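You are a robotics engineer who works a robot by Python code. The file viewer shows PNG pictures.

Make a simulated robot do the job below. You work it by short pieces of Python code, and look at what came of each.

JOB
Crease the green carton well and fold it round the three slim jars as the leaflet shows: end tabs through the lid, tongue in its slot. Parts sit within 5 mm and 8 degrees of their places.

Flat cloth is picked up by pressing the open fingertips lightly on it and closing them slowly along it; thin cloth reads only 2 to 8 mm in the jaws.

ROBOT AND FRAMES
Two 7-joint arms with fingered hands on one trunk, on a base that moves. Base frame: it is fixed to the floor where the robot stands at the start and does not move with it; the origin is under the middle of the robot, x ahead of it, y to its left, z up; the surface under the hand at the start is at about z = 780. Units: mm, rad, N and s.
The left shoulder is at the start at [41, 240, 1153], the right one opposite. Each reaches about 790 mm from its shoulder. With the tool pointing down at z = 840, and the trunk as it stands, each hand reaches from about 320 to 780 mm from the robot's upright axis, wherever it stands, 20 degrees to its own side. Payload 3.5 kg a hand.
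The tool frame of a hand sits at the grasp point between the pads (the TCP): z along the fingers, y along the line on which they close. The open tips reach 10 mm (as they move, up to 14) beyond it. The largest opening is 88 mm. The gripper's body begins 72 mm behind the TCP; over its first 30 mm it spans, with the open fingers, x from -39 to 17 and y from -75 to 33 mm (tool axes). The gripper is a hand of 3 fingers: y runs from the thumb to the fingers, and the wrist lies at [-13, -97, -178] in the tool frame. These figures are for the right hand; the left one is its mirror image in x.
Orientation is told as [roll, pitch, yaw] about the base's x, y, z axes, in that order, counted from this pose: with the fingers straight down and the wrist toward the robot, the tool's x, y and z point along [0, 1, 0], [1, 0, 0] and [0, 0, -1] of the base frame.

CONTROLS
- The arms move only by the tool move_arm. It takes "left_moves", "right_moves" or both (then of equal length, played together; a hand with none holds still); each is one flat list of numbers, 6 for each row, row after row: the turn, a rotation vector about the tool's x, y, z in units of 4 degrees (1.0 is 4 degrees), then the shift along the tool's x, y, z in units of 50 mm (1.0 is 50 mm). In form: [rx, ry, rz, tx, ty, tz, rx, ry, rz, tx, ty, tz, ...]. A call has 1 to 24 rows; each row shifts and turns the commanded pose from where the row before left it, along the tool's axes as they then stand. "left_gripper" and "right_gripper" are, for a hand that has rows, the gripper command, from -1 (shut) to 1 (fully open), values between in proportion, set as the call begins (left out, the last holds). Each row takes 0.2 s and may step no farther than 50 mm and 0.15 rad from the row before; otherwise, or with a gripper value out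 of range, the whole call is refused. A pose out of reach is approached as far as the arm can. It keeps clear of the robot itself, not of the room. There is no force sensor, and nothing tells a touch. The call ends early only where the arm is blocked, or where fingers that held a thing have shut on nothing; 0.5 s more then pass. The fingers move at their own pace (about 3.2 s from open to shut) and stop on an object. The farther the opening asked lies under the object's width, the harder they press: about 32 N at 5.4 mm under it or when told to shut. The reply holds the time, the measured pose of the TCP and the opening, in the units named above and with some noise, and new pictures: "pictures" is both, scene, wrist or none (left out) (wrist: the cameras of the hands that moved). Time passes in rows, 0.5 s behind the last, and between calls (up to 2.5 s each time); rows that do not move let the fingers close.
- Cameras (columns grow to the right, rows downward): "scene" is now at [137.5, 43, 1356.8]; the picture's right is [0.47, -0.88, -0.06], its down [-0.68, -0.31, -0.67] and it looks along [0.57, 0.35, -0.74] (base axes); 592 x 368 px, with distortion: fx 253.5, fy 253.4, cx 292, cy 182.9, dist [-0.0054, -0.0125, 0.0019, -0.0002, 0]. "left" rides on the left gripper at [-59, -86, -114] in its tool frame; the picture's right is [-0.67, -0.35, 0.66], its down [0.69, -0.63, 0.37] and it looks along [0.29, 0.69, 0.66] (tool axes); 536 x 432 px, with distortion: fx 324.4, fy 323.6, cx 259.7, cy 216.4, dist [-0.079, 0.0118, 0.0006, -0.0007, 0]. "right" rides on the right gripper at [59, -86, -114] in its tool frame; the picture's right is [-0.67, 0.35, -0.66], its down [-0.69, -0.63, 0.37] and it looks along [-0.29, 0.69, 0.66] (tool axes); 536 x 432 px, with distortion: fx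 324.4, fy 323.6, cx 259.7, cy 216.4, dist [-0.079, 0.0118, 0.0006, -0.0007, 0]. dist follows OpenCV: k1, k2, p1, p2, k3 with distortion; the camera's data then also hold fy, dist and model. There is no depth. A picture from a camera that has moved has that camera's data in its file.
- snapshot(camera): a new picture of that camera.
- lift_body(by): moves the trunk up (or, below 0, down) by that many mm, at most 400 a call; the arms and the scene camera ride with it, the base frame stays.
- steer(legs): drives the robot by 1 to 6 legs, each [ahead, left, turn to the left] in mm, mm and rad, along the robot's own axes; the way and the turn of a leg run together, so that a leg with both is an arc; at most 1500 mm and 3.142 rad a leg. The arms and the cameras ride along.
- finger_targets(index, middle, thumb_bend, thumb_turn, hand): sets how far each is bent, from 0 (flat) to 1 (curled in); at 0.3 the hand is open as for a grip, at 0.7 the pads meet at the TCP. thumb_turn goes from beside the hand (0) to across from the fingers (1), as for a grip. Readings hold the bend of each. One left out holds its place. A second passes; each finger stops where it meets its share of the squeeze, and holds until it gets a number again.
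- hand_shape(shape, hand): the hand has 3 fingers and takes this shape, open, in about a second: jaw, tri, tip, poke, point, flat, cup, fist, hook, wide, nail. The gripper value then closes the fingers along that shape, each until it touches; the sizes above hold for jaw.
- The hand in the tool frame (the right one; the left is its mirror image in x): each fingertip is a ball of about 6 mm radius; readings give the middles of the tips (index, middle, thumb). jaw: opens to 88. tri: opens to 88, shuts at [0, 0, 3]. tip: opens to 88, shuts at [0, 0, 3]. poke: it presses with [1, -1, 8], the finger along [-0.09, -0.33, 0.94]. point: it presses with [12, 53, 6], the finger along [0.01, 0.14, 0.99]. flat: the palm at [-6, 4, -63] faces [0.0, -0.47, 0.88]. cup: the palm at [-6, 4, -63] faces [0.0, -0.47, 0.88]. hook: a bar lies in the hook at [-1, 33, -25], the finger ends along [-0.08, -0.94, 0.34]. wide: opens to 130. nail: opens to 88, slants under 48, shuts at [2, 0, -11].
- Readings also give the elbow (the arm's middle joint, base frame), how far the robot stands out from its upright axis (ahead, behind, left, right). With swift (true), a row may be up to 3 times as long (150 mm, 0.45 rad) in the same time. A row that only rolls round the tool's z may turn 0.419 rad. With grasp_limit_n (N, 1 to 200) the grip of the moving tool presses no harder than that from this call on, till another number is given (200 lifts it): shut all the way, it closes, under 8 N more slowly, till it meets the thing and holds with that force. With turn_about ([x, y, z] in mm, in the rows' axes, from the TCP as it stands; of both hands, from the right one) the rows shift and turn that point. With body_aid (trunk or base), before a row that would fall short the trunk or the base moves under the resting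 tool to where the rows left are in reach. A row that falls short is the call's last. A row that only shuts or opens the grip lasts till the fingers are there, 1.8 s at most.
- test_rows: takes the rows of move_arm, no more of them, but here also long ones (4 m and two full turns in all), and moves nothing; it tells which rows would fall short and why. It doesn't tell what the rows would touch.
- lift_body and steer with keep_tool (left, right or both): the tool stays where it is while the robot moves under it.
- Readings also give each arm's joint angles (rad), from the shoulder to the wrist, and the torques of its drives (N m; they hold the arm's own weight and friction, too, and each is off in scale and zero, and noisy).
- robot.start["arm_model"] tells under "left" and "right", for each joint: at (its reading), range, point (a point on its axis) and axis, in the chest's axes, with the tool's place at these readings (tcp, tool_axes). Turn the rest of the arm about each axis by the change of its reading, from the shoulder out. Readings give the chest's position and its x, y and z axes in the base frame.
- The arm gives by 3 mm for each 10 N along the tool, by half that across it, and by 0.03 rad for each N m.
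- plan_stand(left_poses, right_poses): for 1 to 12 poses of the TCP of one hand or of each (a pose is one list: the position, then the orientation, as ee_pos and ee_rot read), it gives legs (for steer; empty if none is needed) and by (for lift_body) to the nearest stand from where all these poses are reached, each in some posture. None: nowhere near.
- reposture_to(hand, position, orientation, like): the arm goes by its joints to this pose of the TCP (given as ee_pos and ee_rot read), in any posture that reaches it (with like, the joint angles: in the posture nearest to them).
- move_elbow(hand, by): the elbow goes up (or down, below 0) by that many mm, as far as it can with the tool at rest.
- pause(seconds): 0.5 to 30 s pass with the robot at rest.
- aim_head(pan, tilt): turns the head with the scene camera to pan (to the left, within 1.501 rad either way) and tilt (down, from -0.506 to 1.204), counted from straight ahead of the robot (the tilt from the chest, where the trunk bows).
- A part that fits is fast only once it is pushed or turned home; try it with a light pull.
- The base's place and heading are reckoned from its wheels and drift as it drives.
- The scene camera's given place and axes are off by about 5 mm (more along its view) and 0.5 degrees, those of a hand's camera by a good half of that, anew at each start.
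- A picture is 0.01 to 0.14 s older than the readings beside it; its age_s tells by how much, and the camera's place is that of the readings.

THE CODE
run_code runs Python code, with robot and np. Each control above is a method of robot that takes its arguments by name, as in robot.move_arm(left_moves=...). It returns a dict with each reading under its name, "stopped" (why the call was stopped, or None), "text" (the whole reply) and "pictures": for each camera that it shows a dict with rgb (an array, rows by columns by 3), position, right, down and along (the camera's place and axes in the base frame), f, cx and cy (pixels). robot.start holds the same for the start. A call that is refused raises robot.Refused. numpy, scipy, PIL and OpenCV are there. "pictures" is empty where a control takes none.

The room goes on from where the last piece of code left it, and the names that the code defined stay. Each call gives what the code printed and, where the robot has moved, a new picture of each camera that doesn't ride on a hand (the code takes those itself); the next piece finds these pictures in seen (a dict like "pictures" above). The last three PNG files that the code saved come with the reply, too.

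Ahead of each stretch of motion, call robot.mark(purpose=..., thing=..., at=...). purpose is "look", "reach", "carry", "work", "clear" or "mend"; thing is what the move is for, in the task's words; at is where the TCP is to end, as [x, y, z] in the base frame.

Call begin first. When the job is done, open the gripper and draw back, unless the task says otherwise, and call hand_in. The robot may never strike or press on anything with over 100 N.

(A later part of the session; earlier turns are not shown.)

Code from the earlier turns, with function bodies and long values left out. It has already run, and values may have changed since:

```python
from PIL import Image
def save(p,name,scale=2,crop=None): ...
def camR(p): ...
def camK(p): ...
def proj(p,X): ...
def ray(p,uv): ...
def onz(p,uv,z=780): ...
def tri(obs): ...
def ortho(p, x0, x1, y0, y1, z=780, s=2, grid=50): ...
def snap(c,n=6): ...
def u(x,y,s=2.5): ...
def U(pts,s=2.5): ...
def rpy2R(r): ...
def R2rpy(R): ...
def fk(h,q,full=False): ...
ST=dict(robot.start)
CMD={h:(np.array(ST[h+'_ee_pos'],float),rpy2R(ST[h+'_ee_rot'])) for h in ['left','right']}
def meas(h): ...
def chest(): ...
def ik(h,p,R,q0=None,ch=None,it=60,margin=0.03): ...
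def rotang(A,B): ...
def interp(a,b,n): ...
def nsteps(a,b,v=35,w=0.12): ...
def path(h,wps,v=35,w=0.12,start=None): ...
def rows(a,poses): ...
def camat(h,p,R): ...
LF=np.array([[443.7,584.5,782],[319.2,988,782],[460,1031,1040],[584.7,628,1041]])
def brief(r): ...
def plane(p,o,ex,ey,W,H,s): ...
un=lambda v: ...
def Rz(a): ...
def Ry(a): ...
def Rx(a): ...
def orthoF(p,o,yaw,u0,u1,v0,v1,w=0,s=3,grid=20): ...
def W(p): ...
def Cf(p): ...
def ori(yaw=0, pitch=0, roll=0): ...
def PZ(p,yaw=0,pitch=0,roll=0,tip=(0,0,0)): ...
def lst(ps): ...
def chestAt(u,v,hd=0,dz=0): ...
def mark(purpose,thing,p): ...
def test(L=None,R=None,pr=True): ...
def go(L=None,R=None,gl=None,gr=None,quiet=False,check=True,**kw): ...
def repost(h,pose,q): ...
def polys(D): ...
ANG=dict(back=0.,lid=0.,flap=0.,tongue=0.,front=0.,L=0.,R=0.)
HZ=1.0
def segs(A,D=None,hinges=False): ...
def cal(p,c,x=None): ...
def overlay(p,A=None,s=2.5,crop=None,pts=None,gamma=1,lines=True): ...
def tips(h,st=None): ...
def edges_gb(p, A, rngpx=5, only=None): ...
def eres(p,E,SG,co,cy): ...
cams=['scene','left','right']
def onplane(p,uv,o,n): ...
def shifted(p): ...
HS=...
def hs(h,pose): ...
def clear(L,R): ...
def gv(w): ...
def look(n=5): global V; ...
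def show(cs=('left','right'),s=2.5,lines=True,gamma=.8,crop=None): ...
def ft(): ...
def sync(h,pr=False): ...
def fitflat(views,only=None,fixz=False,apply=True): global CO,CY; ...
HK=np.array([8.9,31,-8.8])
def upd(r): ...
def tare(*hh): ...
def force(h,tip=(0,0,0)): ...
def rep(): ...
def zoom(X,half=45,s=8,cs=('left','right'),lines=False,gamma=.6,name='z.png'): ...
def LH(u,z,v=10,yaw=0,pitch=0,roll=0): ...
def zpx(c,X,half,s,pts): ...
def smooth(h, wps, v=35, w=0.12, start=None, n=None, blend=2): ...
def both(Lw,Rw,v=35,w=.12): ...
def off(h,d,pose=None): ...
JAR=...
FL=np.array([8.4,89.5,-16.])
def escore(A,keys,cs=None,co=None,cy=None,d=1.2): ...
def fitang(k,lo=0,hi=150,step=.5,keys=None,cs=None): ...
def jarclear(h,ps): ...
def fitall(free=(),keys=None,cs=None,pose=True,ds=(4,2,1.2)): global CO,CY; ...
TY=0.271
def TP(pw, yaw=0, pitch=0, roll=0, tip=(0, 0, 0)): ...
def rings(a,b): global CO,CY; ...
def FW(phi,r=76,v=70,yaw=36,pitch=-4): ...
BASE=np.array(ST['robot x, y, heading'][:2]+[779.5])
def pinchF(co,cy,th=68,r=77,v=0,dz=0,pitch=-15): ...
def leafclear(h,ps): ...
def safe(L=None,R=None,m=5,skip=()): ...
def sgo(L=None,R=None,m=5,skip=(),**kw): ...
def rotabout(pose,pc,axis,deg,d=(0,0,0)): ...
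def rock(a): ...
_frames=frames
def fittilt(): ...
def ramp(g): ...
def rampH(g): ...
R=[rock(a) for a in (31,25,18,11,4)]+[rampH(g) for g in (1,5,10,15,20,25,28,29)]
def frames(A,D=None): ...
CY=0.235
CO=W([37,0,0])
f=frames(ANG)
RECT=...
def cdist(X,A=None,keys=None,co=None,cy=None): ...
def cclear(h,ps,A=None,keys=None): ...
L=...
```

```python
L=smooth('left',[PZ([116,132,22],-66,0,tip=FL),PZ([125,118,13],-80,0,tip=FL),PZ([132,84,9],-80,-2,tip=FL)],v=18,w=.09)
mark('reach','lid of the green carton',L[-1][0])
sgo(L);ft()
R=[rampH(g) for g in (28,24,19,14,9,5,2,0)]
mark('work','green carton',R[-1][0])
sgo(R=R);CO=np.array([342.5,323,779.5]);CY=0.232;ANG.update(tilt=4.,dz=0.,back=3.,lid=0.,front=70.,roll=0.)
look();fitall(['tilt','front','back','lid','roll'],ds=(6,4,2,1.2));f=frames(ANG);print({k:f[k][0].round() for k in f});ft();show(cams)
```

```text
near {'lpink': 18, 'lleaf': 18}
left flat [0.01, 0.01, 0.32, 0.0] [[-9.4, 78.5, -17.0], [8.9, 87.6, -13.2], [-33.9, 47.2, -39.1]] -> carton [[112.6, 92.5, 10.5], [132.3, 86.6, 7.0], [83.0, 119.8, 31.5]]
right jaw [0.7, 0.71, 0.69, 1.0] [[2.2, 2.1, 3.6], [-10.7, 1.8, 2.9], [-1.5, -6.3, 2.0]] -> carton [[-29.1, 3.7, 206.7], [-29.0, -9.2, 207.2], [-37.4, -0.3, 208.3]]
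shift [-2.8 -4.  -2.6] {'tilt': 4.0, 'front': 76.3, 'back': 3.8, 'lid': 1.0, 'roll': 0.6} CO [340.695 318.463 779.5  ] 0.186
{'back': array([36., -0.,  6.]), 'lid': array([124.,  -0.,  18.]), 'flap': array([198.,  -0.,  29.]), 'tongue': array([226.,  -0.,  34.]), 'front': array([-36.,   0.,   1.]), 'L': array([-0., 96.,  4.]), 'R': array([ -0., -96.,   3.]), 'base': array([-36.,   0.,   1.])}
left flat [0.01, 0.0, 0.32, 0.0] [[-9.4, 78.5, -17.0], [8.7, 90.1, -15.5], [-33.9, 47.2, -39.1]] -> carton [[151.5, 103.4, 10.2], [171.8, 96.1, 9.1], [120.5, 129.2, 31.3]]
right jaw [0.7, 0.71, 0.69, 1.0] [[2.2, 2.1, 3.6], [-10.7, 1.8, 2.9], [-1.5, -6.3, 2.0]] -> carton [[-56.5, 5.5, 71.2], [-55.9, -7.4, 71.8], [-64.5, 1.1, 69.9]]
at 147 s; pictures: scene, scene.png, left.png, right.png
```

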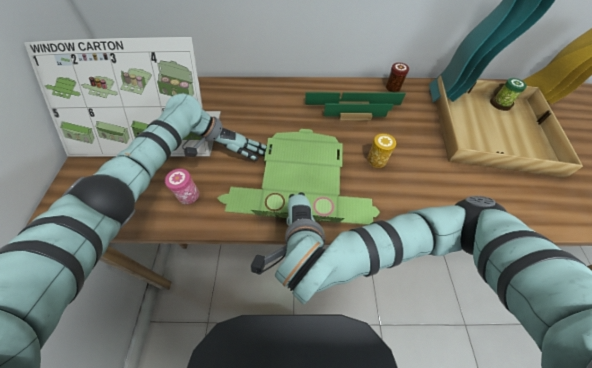

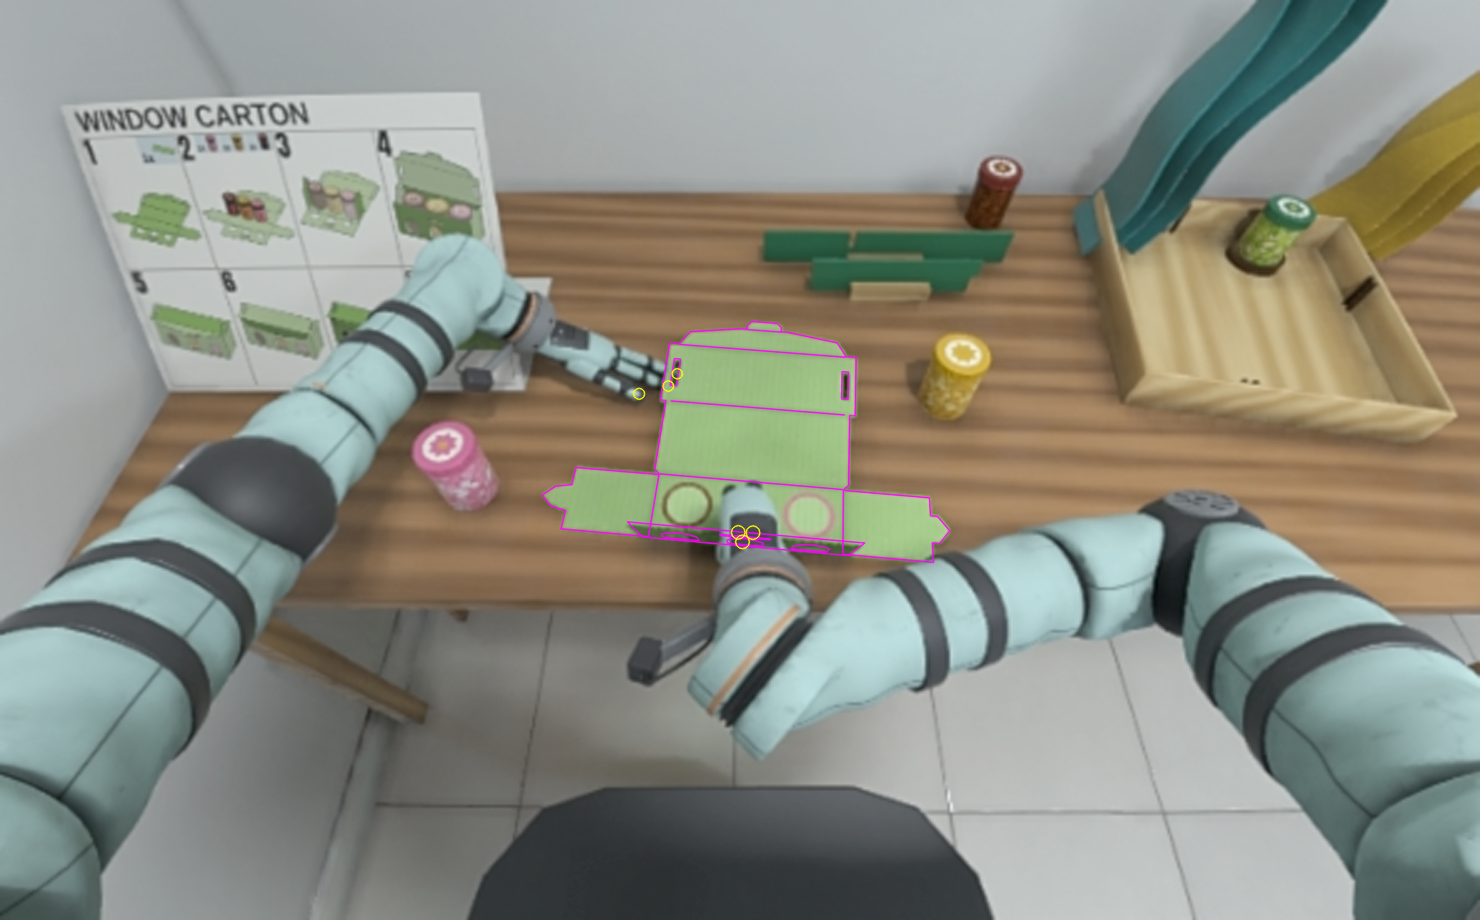

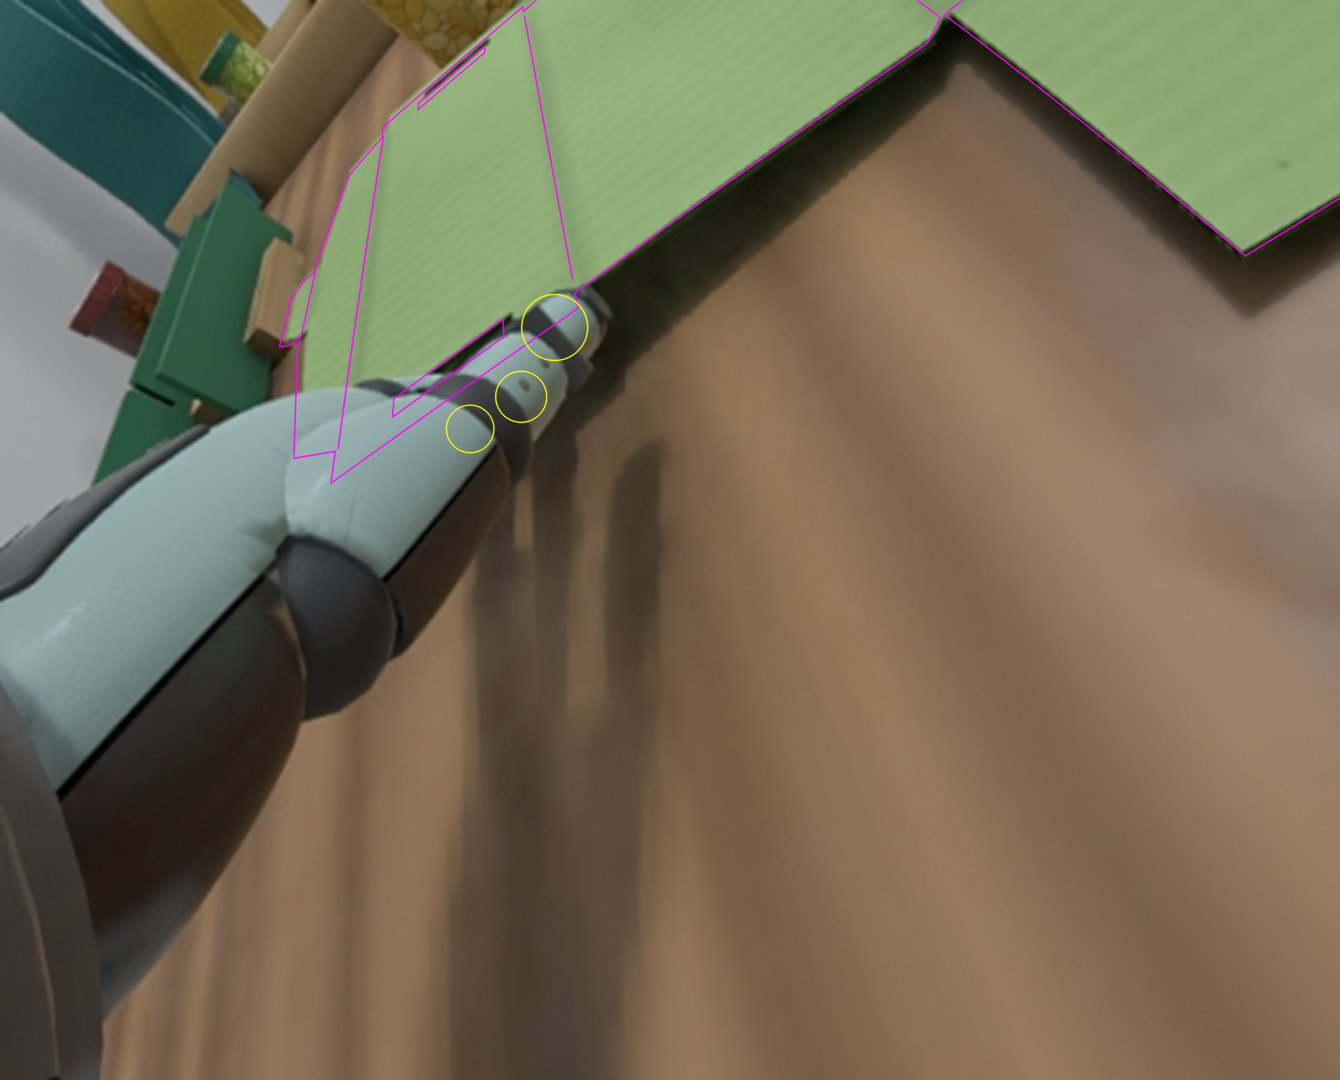

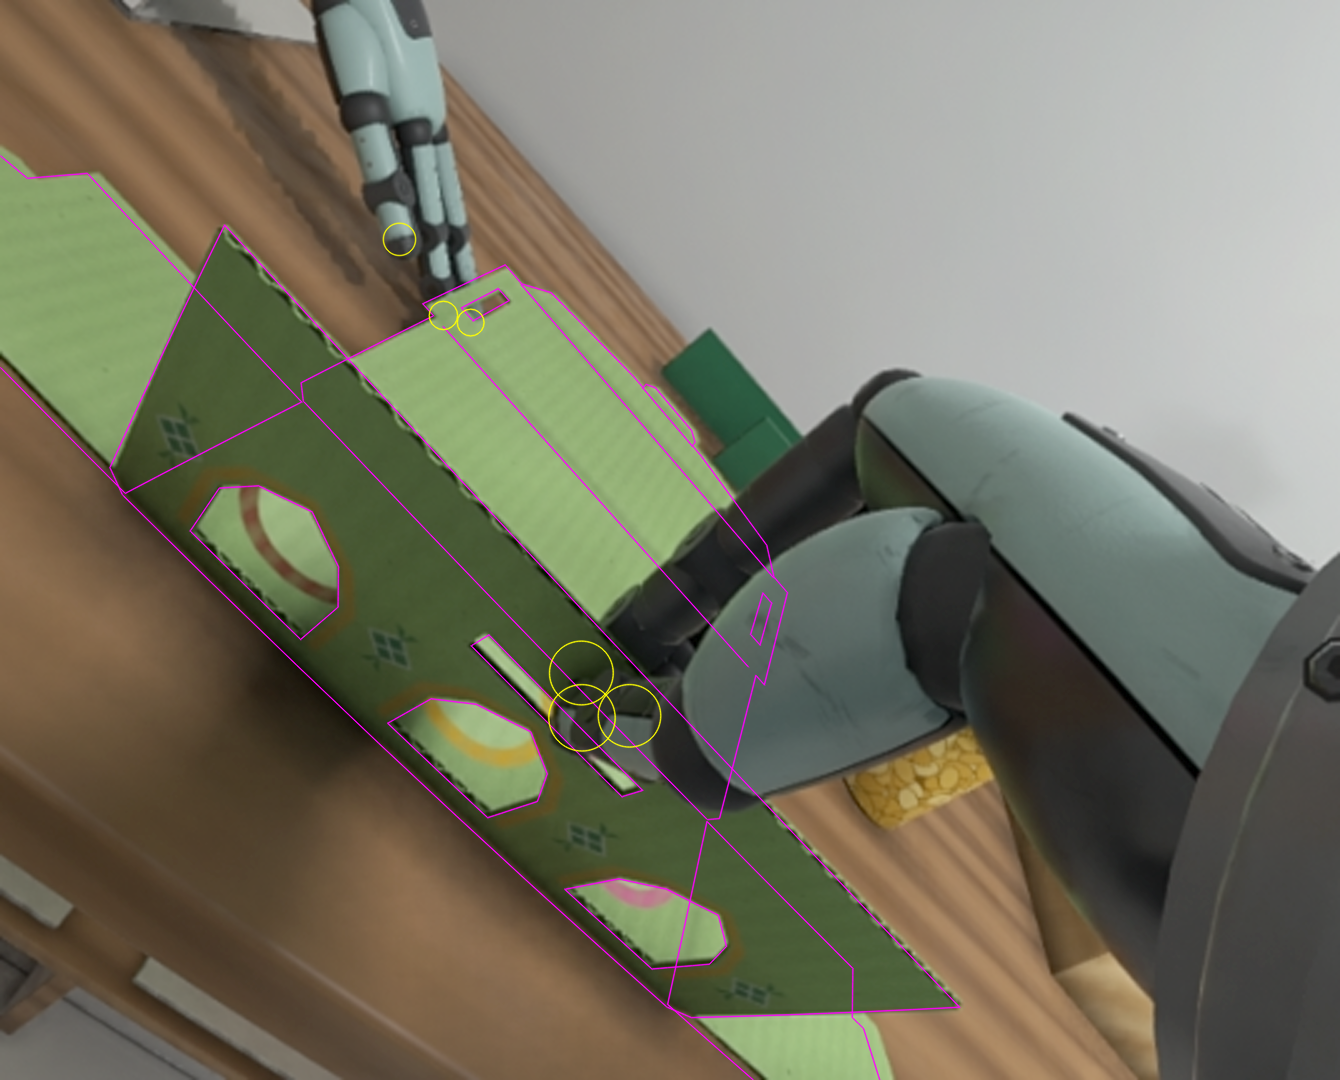

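```python
mark('clear','front wall of the green carton',off('right',[-10,0,50])[0])
sgo(L=smooth('left',[off('left',[2,-8,0])],n=3),R=[CMD['right']]*3)
sgo(R=[CMD['right']],gr=gv(30),grasp_limit_n=200)
HKR=HK*[-1,1,1]
R=smooth('right',[off('right',[-10,0,45]),PZ([120,-20,135],20,0,tip=HKR)],v=35)
mark('reach','flap of the green carton',PZ([217,40,8],20,0,18,tip=HKR)[0])
sgo(R=R,gr=1);upd(robot.hand_shape(shape='hook',hand='right'))
look();fitall(['tilt','front','back','lid','roll','dz'],ds=(6,4,2,1.2));fitang('front',30,90);f=frames(ANG);print({k:f[k][0].round() for k in f});ft();show(cams)
test(R=[PZ([250,40,60],20,0,18,tip=HKR),PZ([245,40,9],20,0,18,tip=HKR),PZ([217,40,8],20,0,18,tip=HKR)])
```

```text
near {'lpink': 20, 'lleaf': 25}
shift [ -2.4 -12.8  -4. ] {'tilt': -0.8, 'front': 67.2, 'back': 3.8, 'lid': -3.8, 'roll': 4.3, 'dz': 4.8} CO [340.702 305.44  779.5  ] 0.116
front 67.0 per cam [67. 30. 30.] peak/median [5. 0. 0.]
{'back': array([36.,  0.,  5.]), 'lid': array([124.,  -0.,   9.]), 'flap': array([200.,  -0.,   8.]), 'tongue': array([228.,  -0.,   8.]), 'front': array([-36.,  -0.,   6.]), 'L': array([-0., 96., 13.]), 'R': array([ -0., -96.,  -2.]), 'base': array([-36.,   0.,   6.])}
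left flat [0.02, 0.0, 0.32, 0.0] [[-9.2, 77.7, -17.0], [8.7, 88.4, -15.5], [-33.9, 47.2, -39.1]] -> carton [[148.0, 118.8, 10.0], [168.3, 113.7, 8.8], [115.4, 141.6, 31.1]]
right hook [0.56, 0.48, 0.34, 0.15] [[7.2, 30.2, -12.2], [-8.6, 34.2, -6.0], [40.8, 41.5, -34.9]] -> carton [[115.3, 14.8, 139.7], [125.4, 2.0, 133.6], [111.9, 50.2, 162.3]]
every row is in reach
right fingertips at the last pose, as now bent (base frame): [[544.0, 383.0, 796.0], [553.0, 373.0, 786.0], [542.0, 411.0, 829.0]]
at 154 s; pictures: scene, scene.png, left.png, right.png
```

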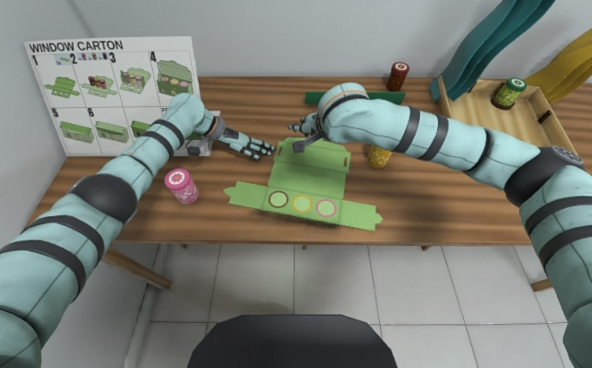

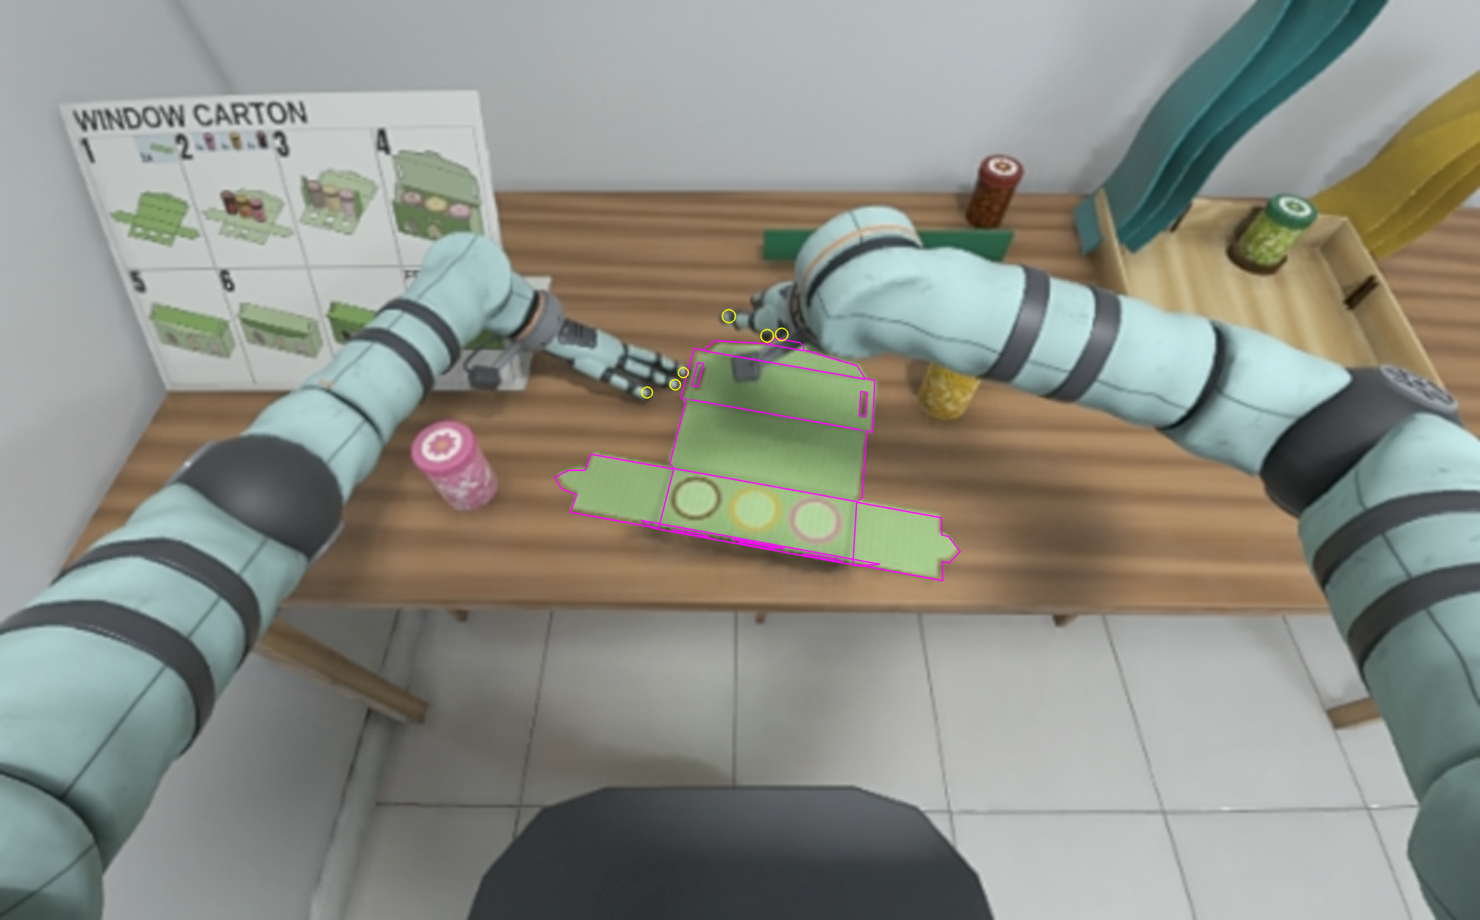

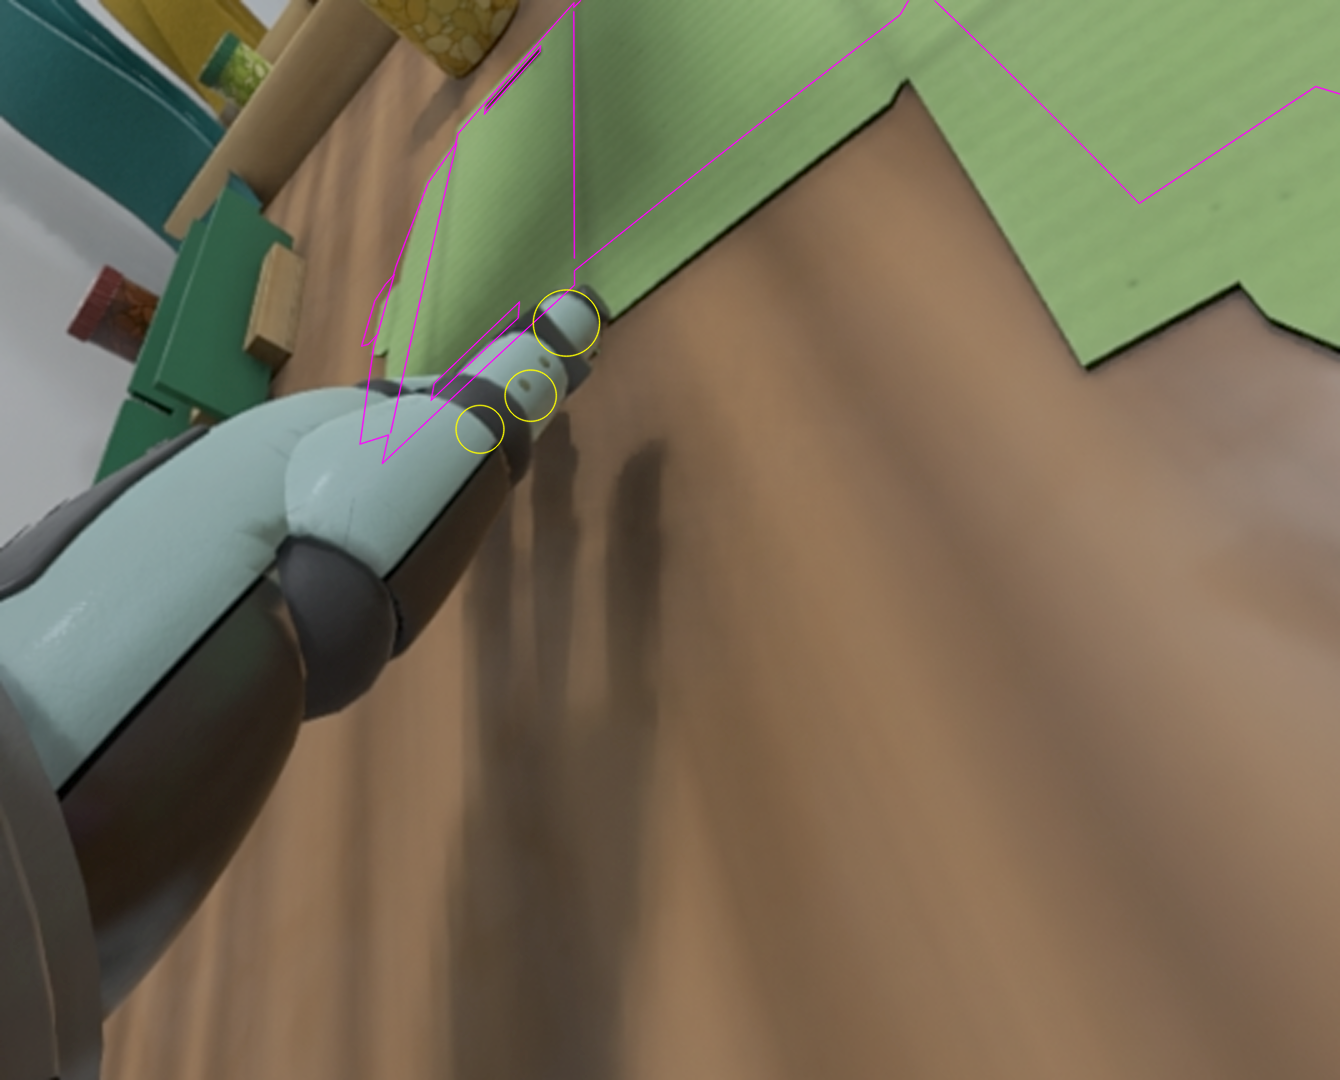

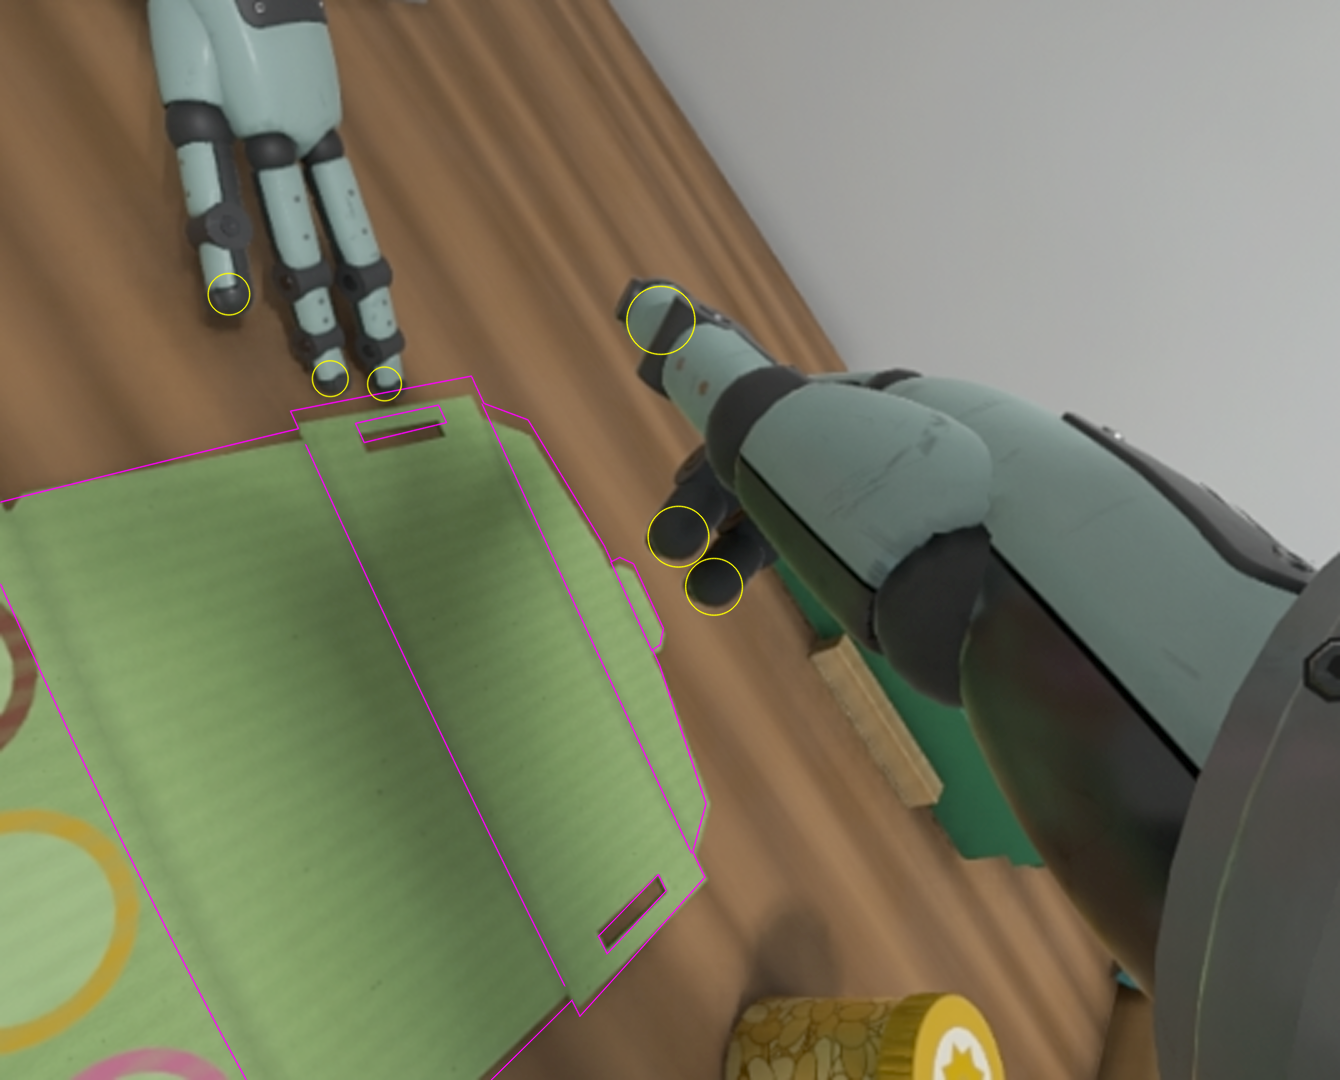

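```python
ANG.update(tilt=0.,dz=0.,back=0.,lid=0.,roll=0.)
rings((278,199),(326,208));fitflat([V[c] for c in cams],only=['back','lid','flap','L','R'],fixz=True);fitang('front',50,90)
print((CO-BASE)@Rz(TY),np.degrees(CY-TY))
ee=lambda a:np.array([-np.cos(np.radians(a)),0,np.sin(np.radians(a))])
def swing(b,tf,r=77,v=0,dp=0): return PZ(np.array([35.8,v,1])+71.6*ee(b)+r*ee(b+tf),0,b+tf-90+dp)
SW=[(b,67-(67-36)*(b/116)**1.3) for b in (2,7,14,22,30,38,46,54,62,70,78,86,94,101,107,112,116)]
c,C=chest()
for fw in (0,50,70,90):
    q=np.array(ST['right_joint angles']);es=[]
    for b,tf in SW:
        q,e=ik('right',*swing(b,tf),q0=q,ch=(c+Rz(TY)@[fw,0,0],C));es.append(e)
    print(fw,max(es).round(3),q)
Lh=PZ([104,58,1],-92,8,tip=FL)
As=[{**ANG,'tilt':-b,'back':b,'front':tf,'dz':71.6*np.sin(np.radians(b))} for b,tf in SW]
print(safe([Lh],[swing(*s) for s in SW]),test([Lh],pr=False))
th=Lh[0]+Lh[1]@np.array(ST['left_fingertips'][2]);print(Cf(th),[round(float(cdist(th,A,['L'],co=W([71.6*(1-np.cos(np.radians(b))),0,0]))['L'][0])) for A,(b,tf) in zip(As,SW)][-4:])
```

```text
fit n [136, 53, 82] rms 0.69 shift [1.9 1.4 0. ] deg 0.09 [345.949 313.181 779.502]
front 66.0 per cam [66. 50. 50.] peak/median [2.1 0.  0. ]
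[447.585 -18.303   0.002] -11.458835145252253
0 0.262 [ 1.398  0.087  0.106  0.414  1.165 -2.384  1.417]
50 0.21 [ 1.519 -0.026  0.784  0.193  0.522 -2.357  1.315]
70 0.263 [ 1.416 -0.249  1.022  0.657  0.488 -2.751  1.452]
90 0.319 [ 1.417 -0.371  1.171  0.856  0.36  -2.832  1.405]
{} True
[63.075 98.126 29.762] [21, 18, 15, 12]
at 154 s; pictures: scene
```

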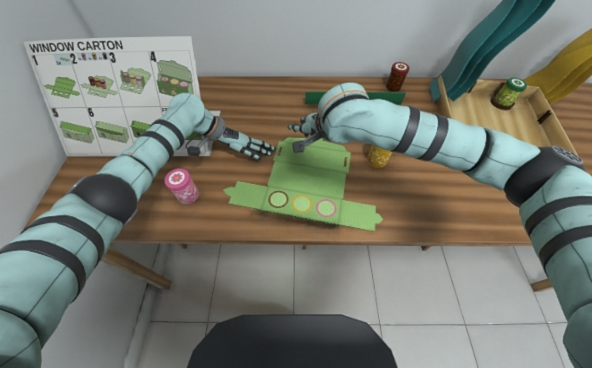

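```python
SW=[(b,66-(66-35)*(b/116)**1.3,77,0,3-26*b/116) for b in (2,7,14,22,30,38,46,54,62,70,78,86,94,101,107,112,116)]
Rpre=pinchF(CO,CY,66,r=135,pitch=-21)
print(test(R=[Rpre,pinchF(CO,CY,66,pitch=-21)]+[swing(*s) for s in SW]))
print(safe([Lh],[swing(*s) for s in SW]),ST['right_joint angles'])
```

```text
every row is in reach
right fingertips at the last pose, as now bent (base frame): [[510.0, 332.0, 874.0], [511.0, 316.0, 867.0], [530.0, 368.0, 885.0]]
True
{} [1.192, 0.691, -1.037, 1.838, 1.18, -1.634, 1.559]
at 154 s; pictures: scene
```

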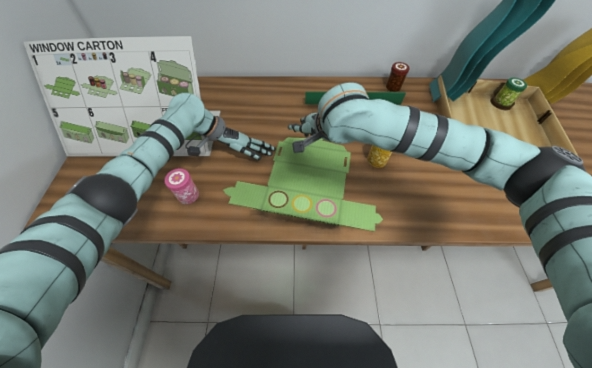

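```python
mark('reach','front wall of the green carton',pinchF(CO,CY,66,pitch=-21)[0])
upd(robot.hand_shape(shape='jaw',hand='right'))
L,R=both([off('left',[-5,0,30]),PZ([98,62,48],-95,8,tip=FL)],[pinchF(CO,CY,66,r=135,pitch=-21)])
sgo(L,R,gr=gv(34))
upd(robot.finger_targets(index=0.05,thumb_bend=0.12,thumb_turn=0.97,hand='left'))
R=smooth('right',[pinchF(CO,CY,66,pitch=-21)],v=16)
sgo(R=R);ft()
sgo(L=smooth('left',[PZ([98,60,18],-95,10,tip=FL)],v=12),R=[CMD['right']],gr=-1,grasp_limit_n=10);ft();tare()
look();show()
```

```text
near {'lpink': 31, 'lleaf': 35}
left fingers [0.04, 0.0, 0.17, 0.96] [[-9.1, 76.2, -14.9], [8.7, 88.4, -15.5], [-3.4, -62.3, -3.8]] -> carton [[80.3, 76.0, 48.8], [96.9, 62.4, 47.7], [97.9, 213.7, 57.0]]
right jaw [0.55, 0.55, 0.54, 1.0] [[5.1, 23.0, 3.0], [-9.1, 23.3, 2.7], [0.2, -24.6, 2.2]] -> carton [[-43.6, 6.5, 76.3], [-43.5, -7.7, 76.8], [-88.4, 1.6, 60.2]]
left fingers [0.02, 0.0, 0.17, 0.96] [[-8.7, 79.0, -17.7], [8.7, 88.4, -15.5], [-3.4, -62.3, -3.8]] -> carton [[81.1, 72.1, 21.4], [97.7, 61.8, 17.6], [98.8, 212.8, 31.6]]
right jaw [0.68, 0.68, 0.65, 1.0] [[4.3, 7.9, 4.1], [-9.2, 7.3, 3.0], [0.1, -12.1, 3.2]] -> carton [[-57.4, 5.7, 70.0], [-58.3, -7.8, 70.9], [-76.4, 1.5, 63.8]]
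at 161 s; pictures: scene, left.png, right.png
```

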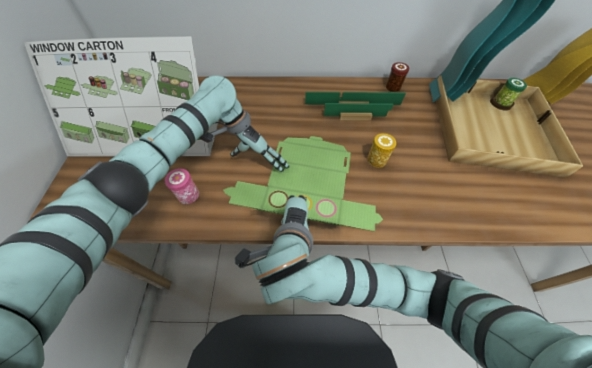

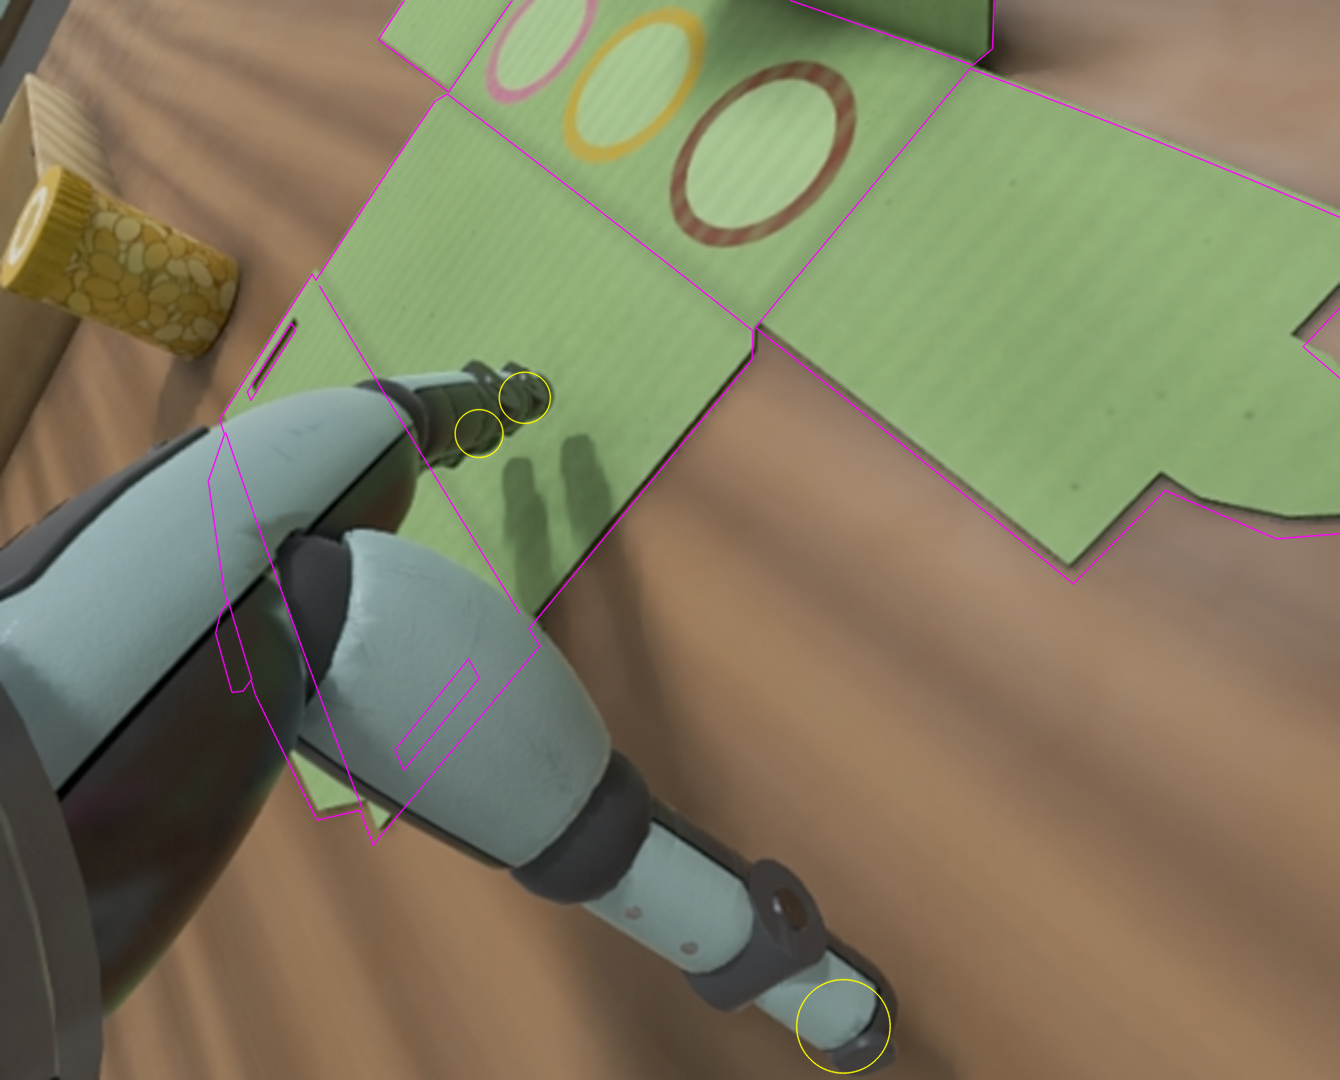

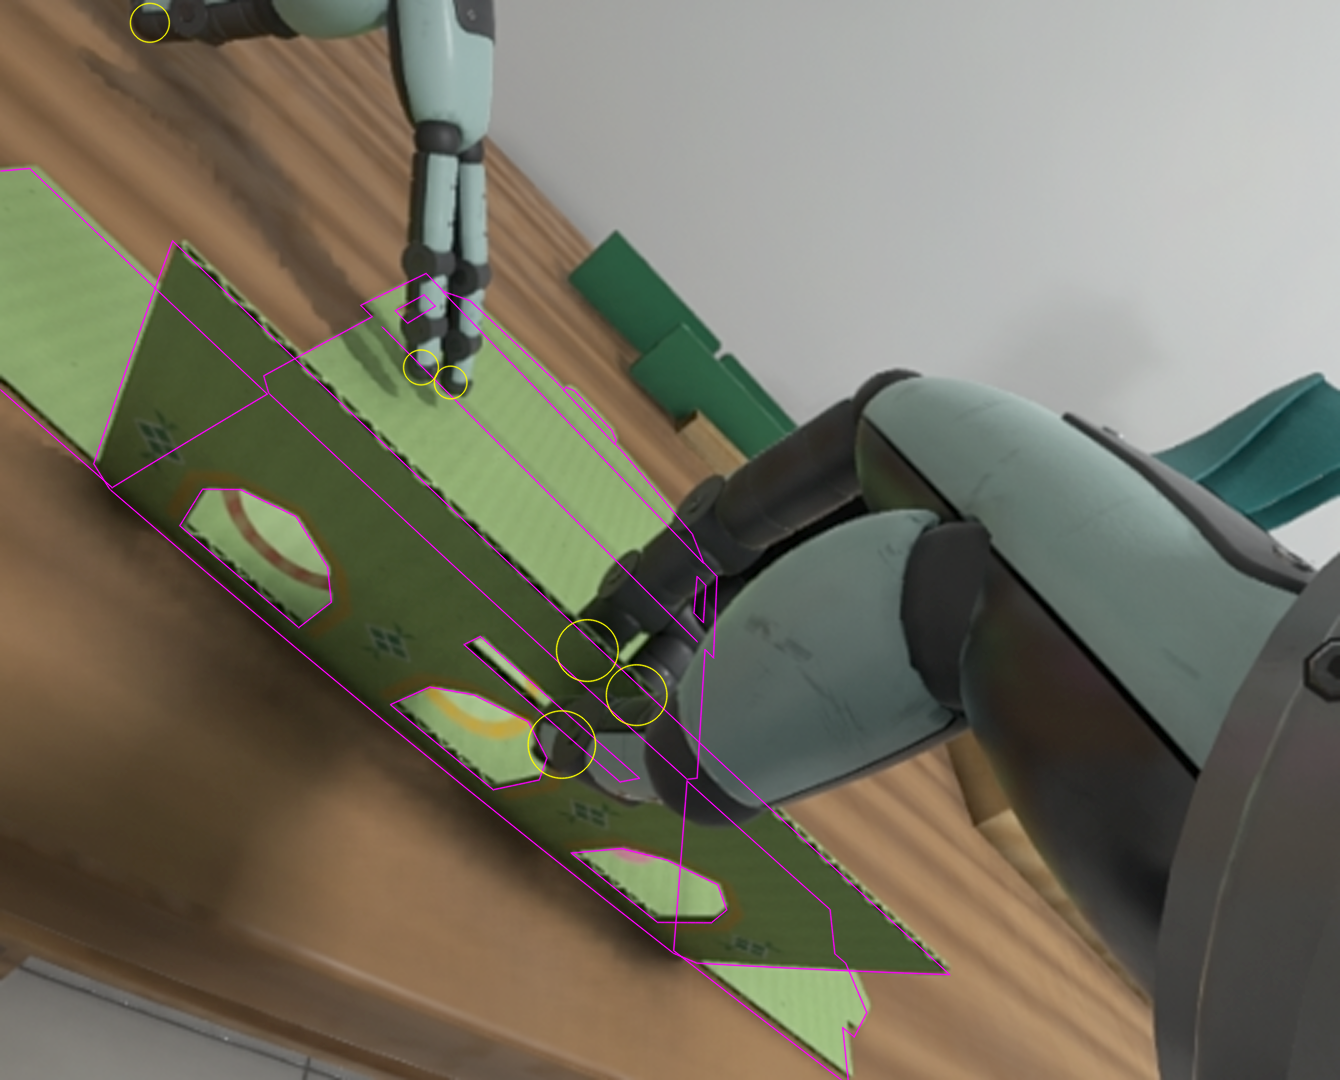

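```python
import inspect, time
look(5); show(('scene','left','right'))
rep(); print(ST['right_opening'] if 'right_opening' in ST else [k for k in ST])
```

```text
left fingers [0.02, 0.0, 0.17, 0.96] [[-8.7, 79.0, -17.7], [8.7, 88.4, -15.5], [-3.4, -62.3, -3.8]] -> carton [[81.1, 72.1, 21.4], [97.7, 61.8, 17.6], [98.8, 212.8, 31.6]]
right jaw [0.68, 0.68, 0.65, 1.0] [[4.3, 7.9, 4.1], [-9.2, 7.3, 3.0], [0.1, -12.1, 3.2]] -> carton [[-57.4, 5.7, 70.0], [-58.3, -7.8, 70.9], [-76.4, 1.5, 63.8]]
F on L [0. 0. 0.] on R [0. 0. 0.]
6.6
at 161 s; pictures: scene.png, left.png, right.png
```

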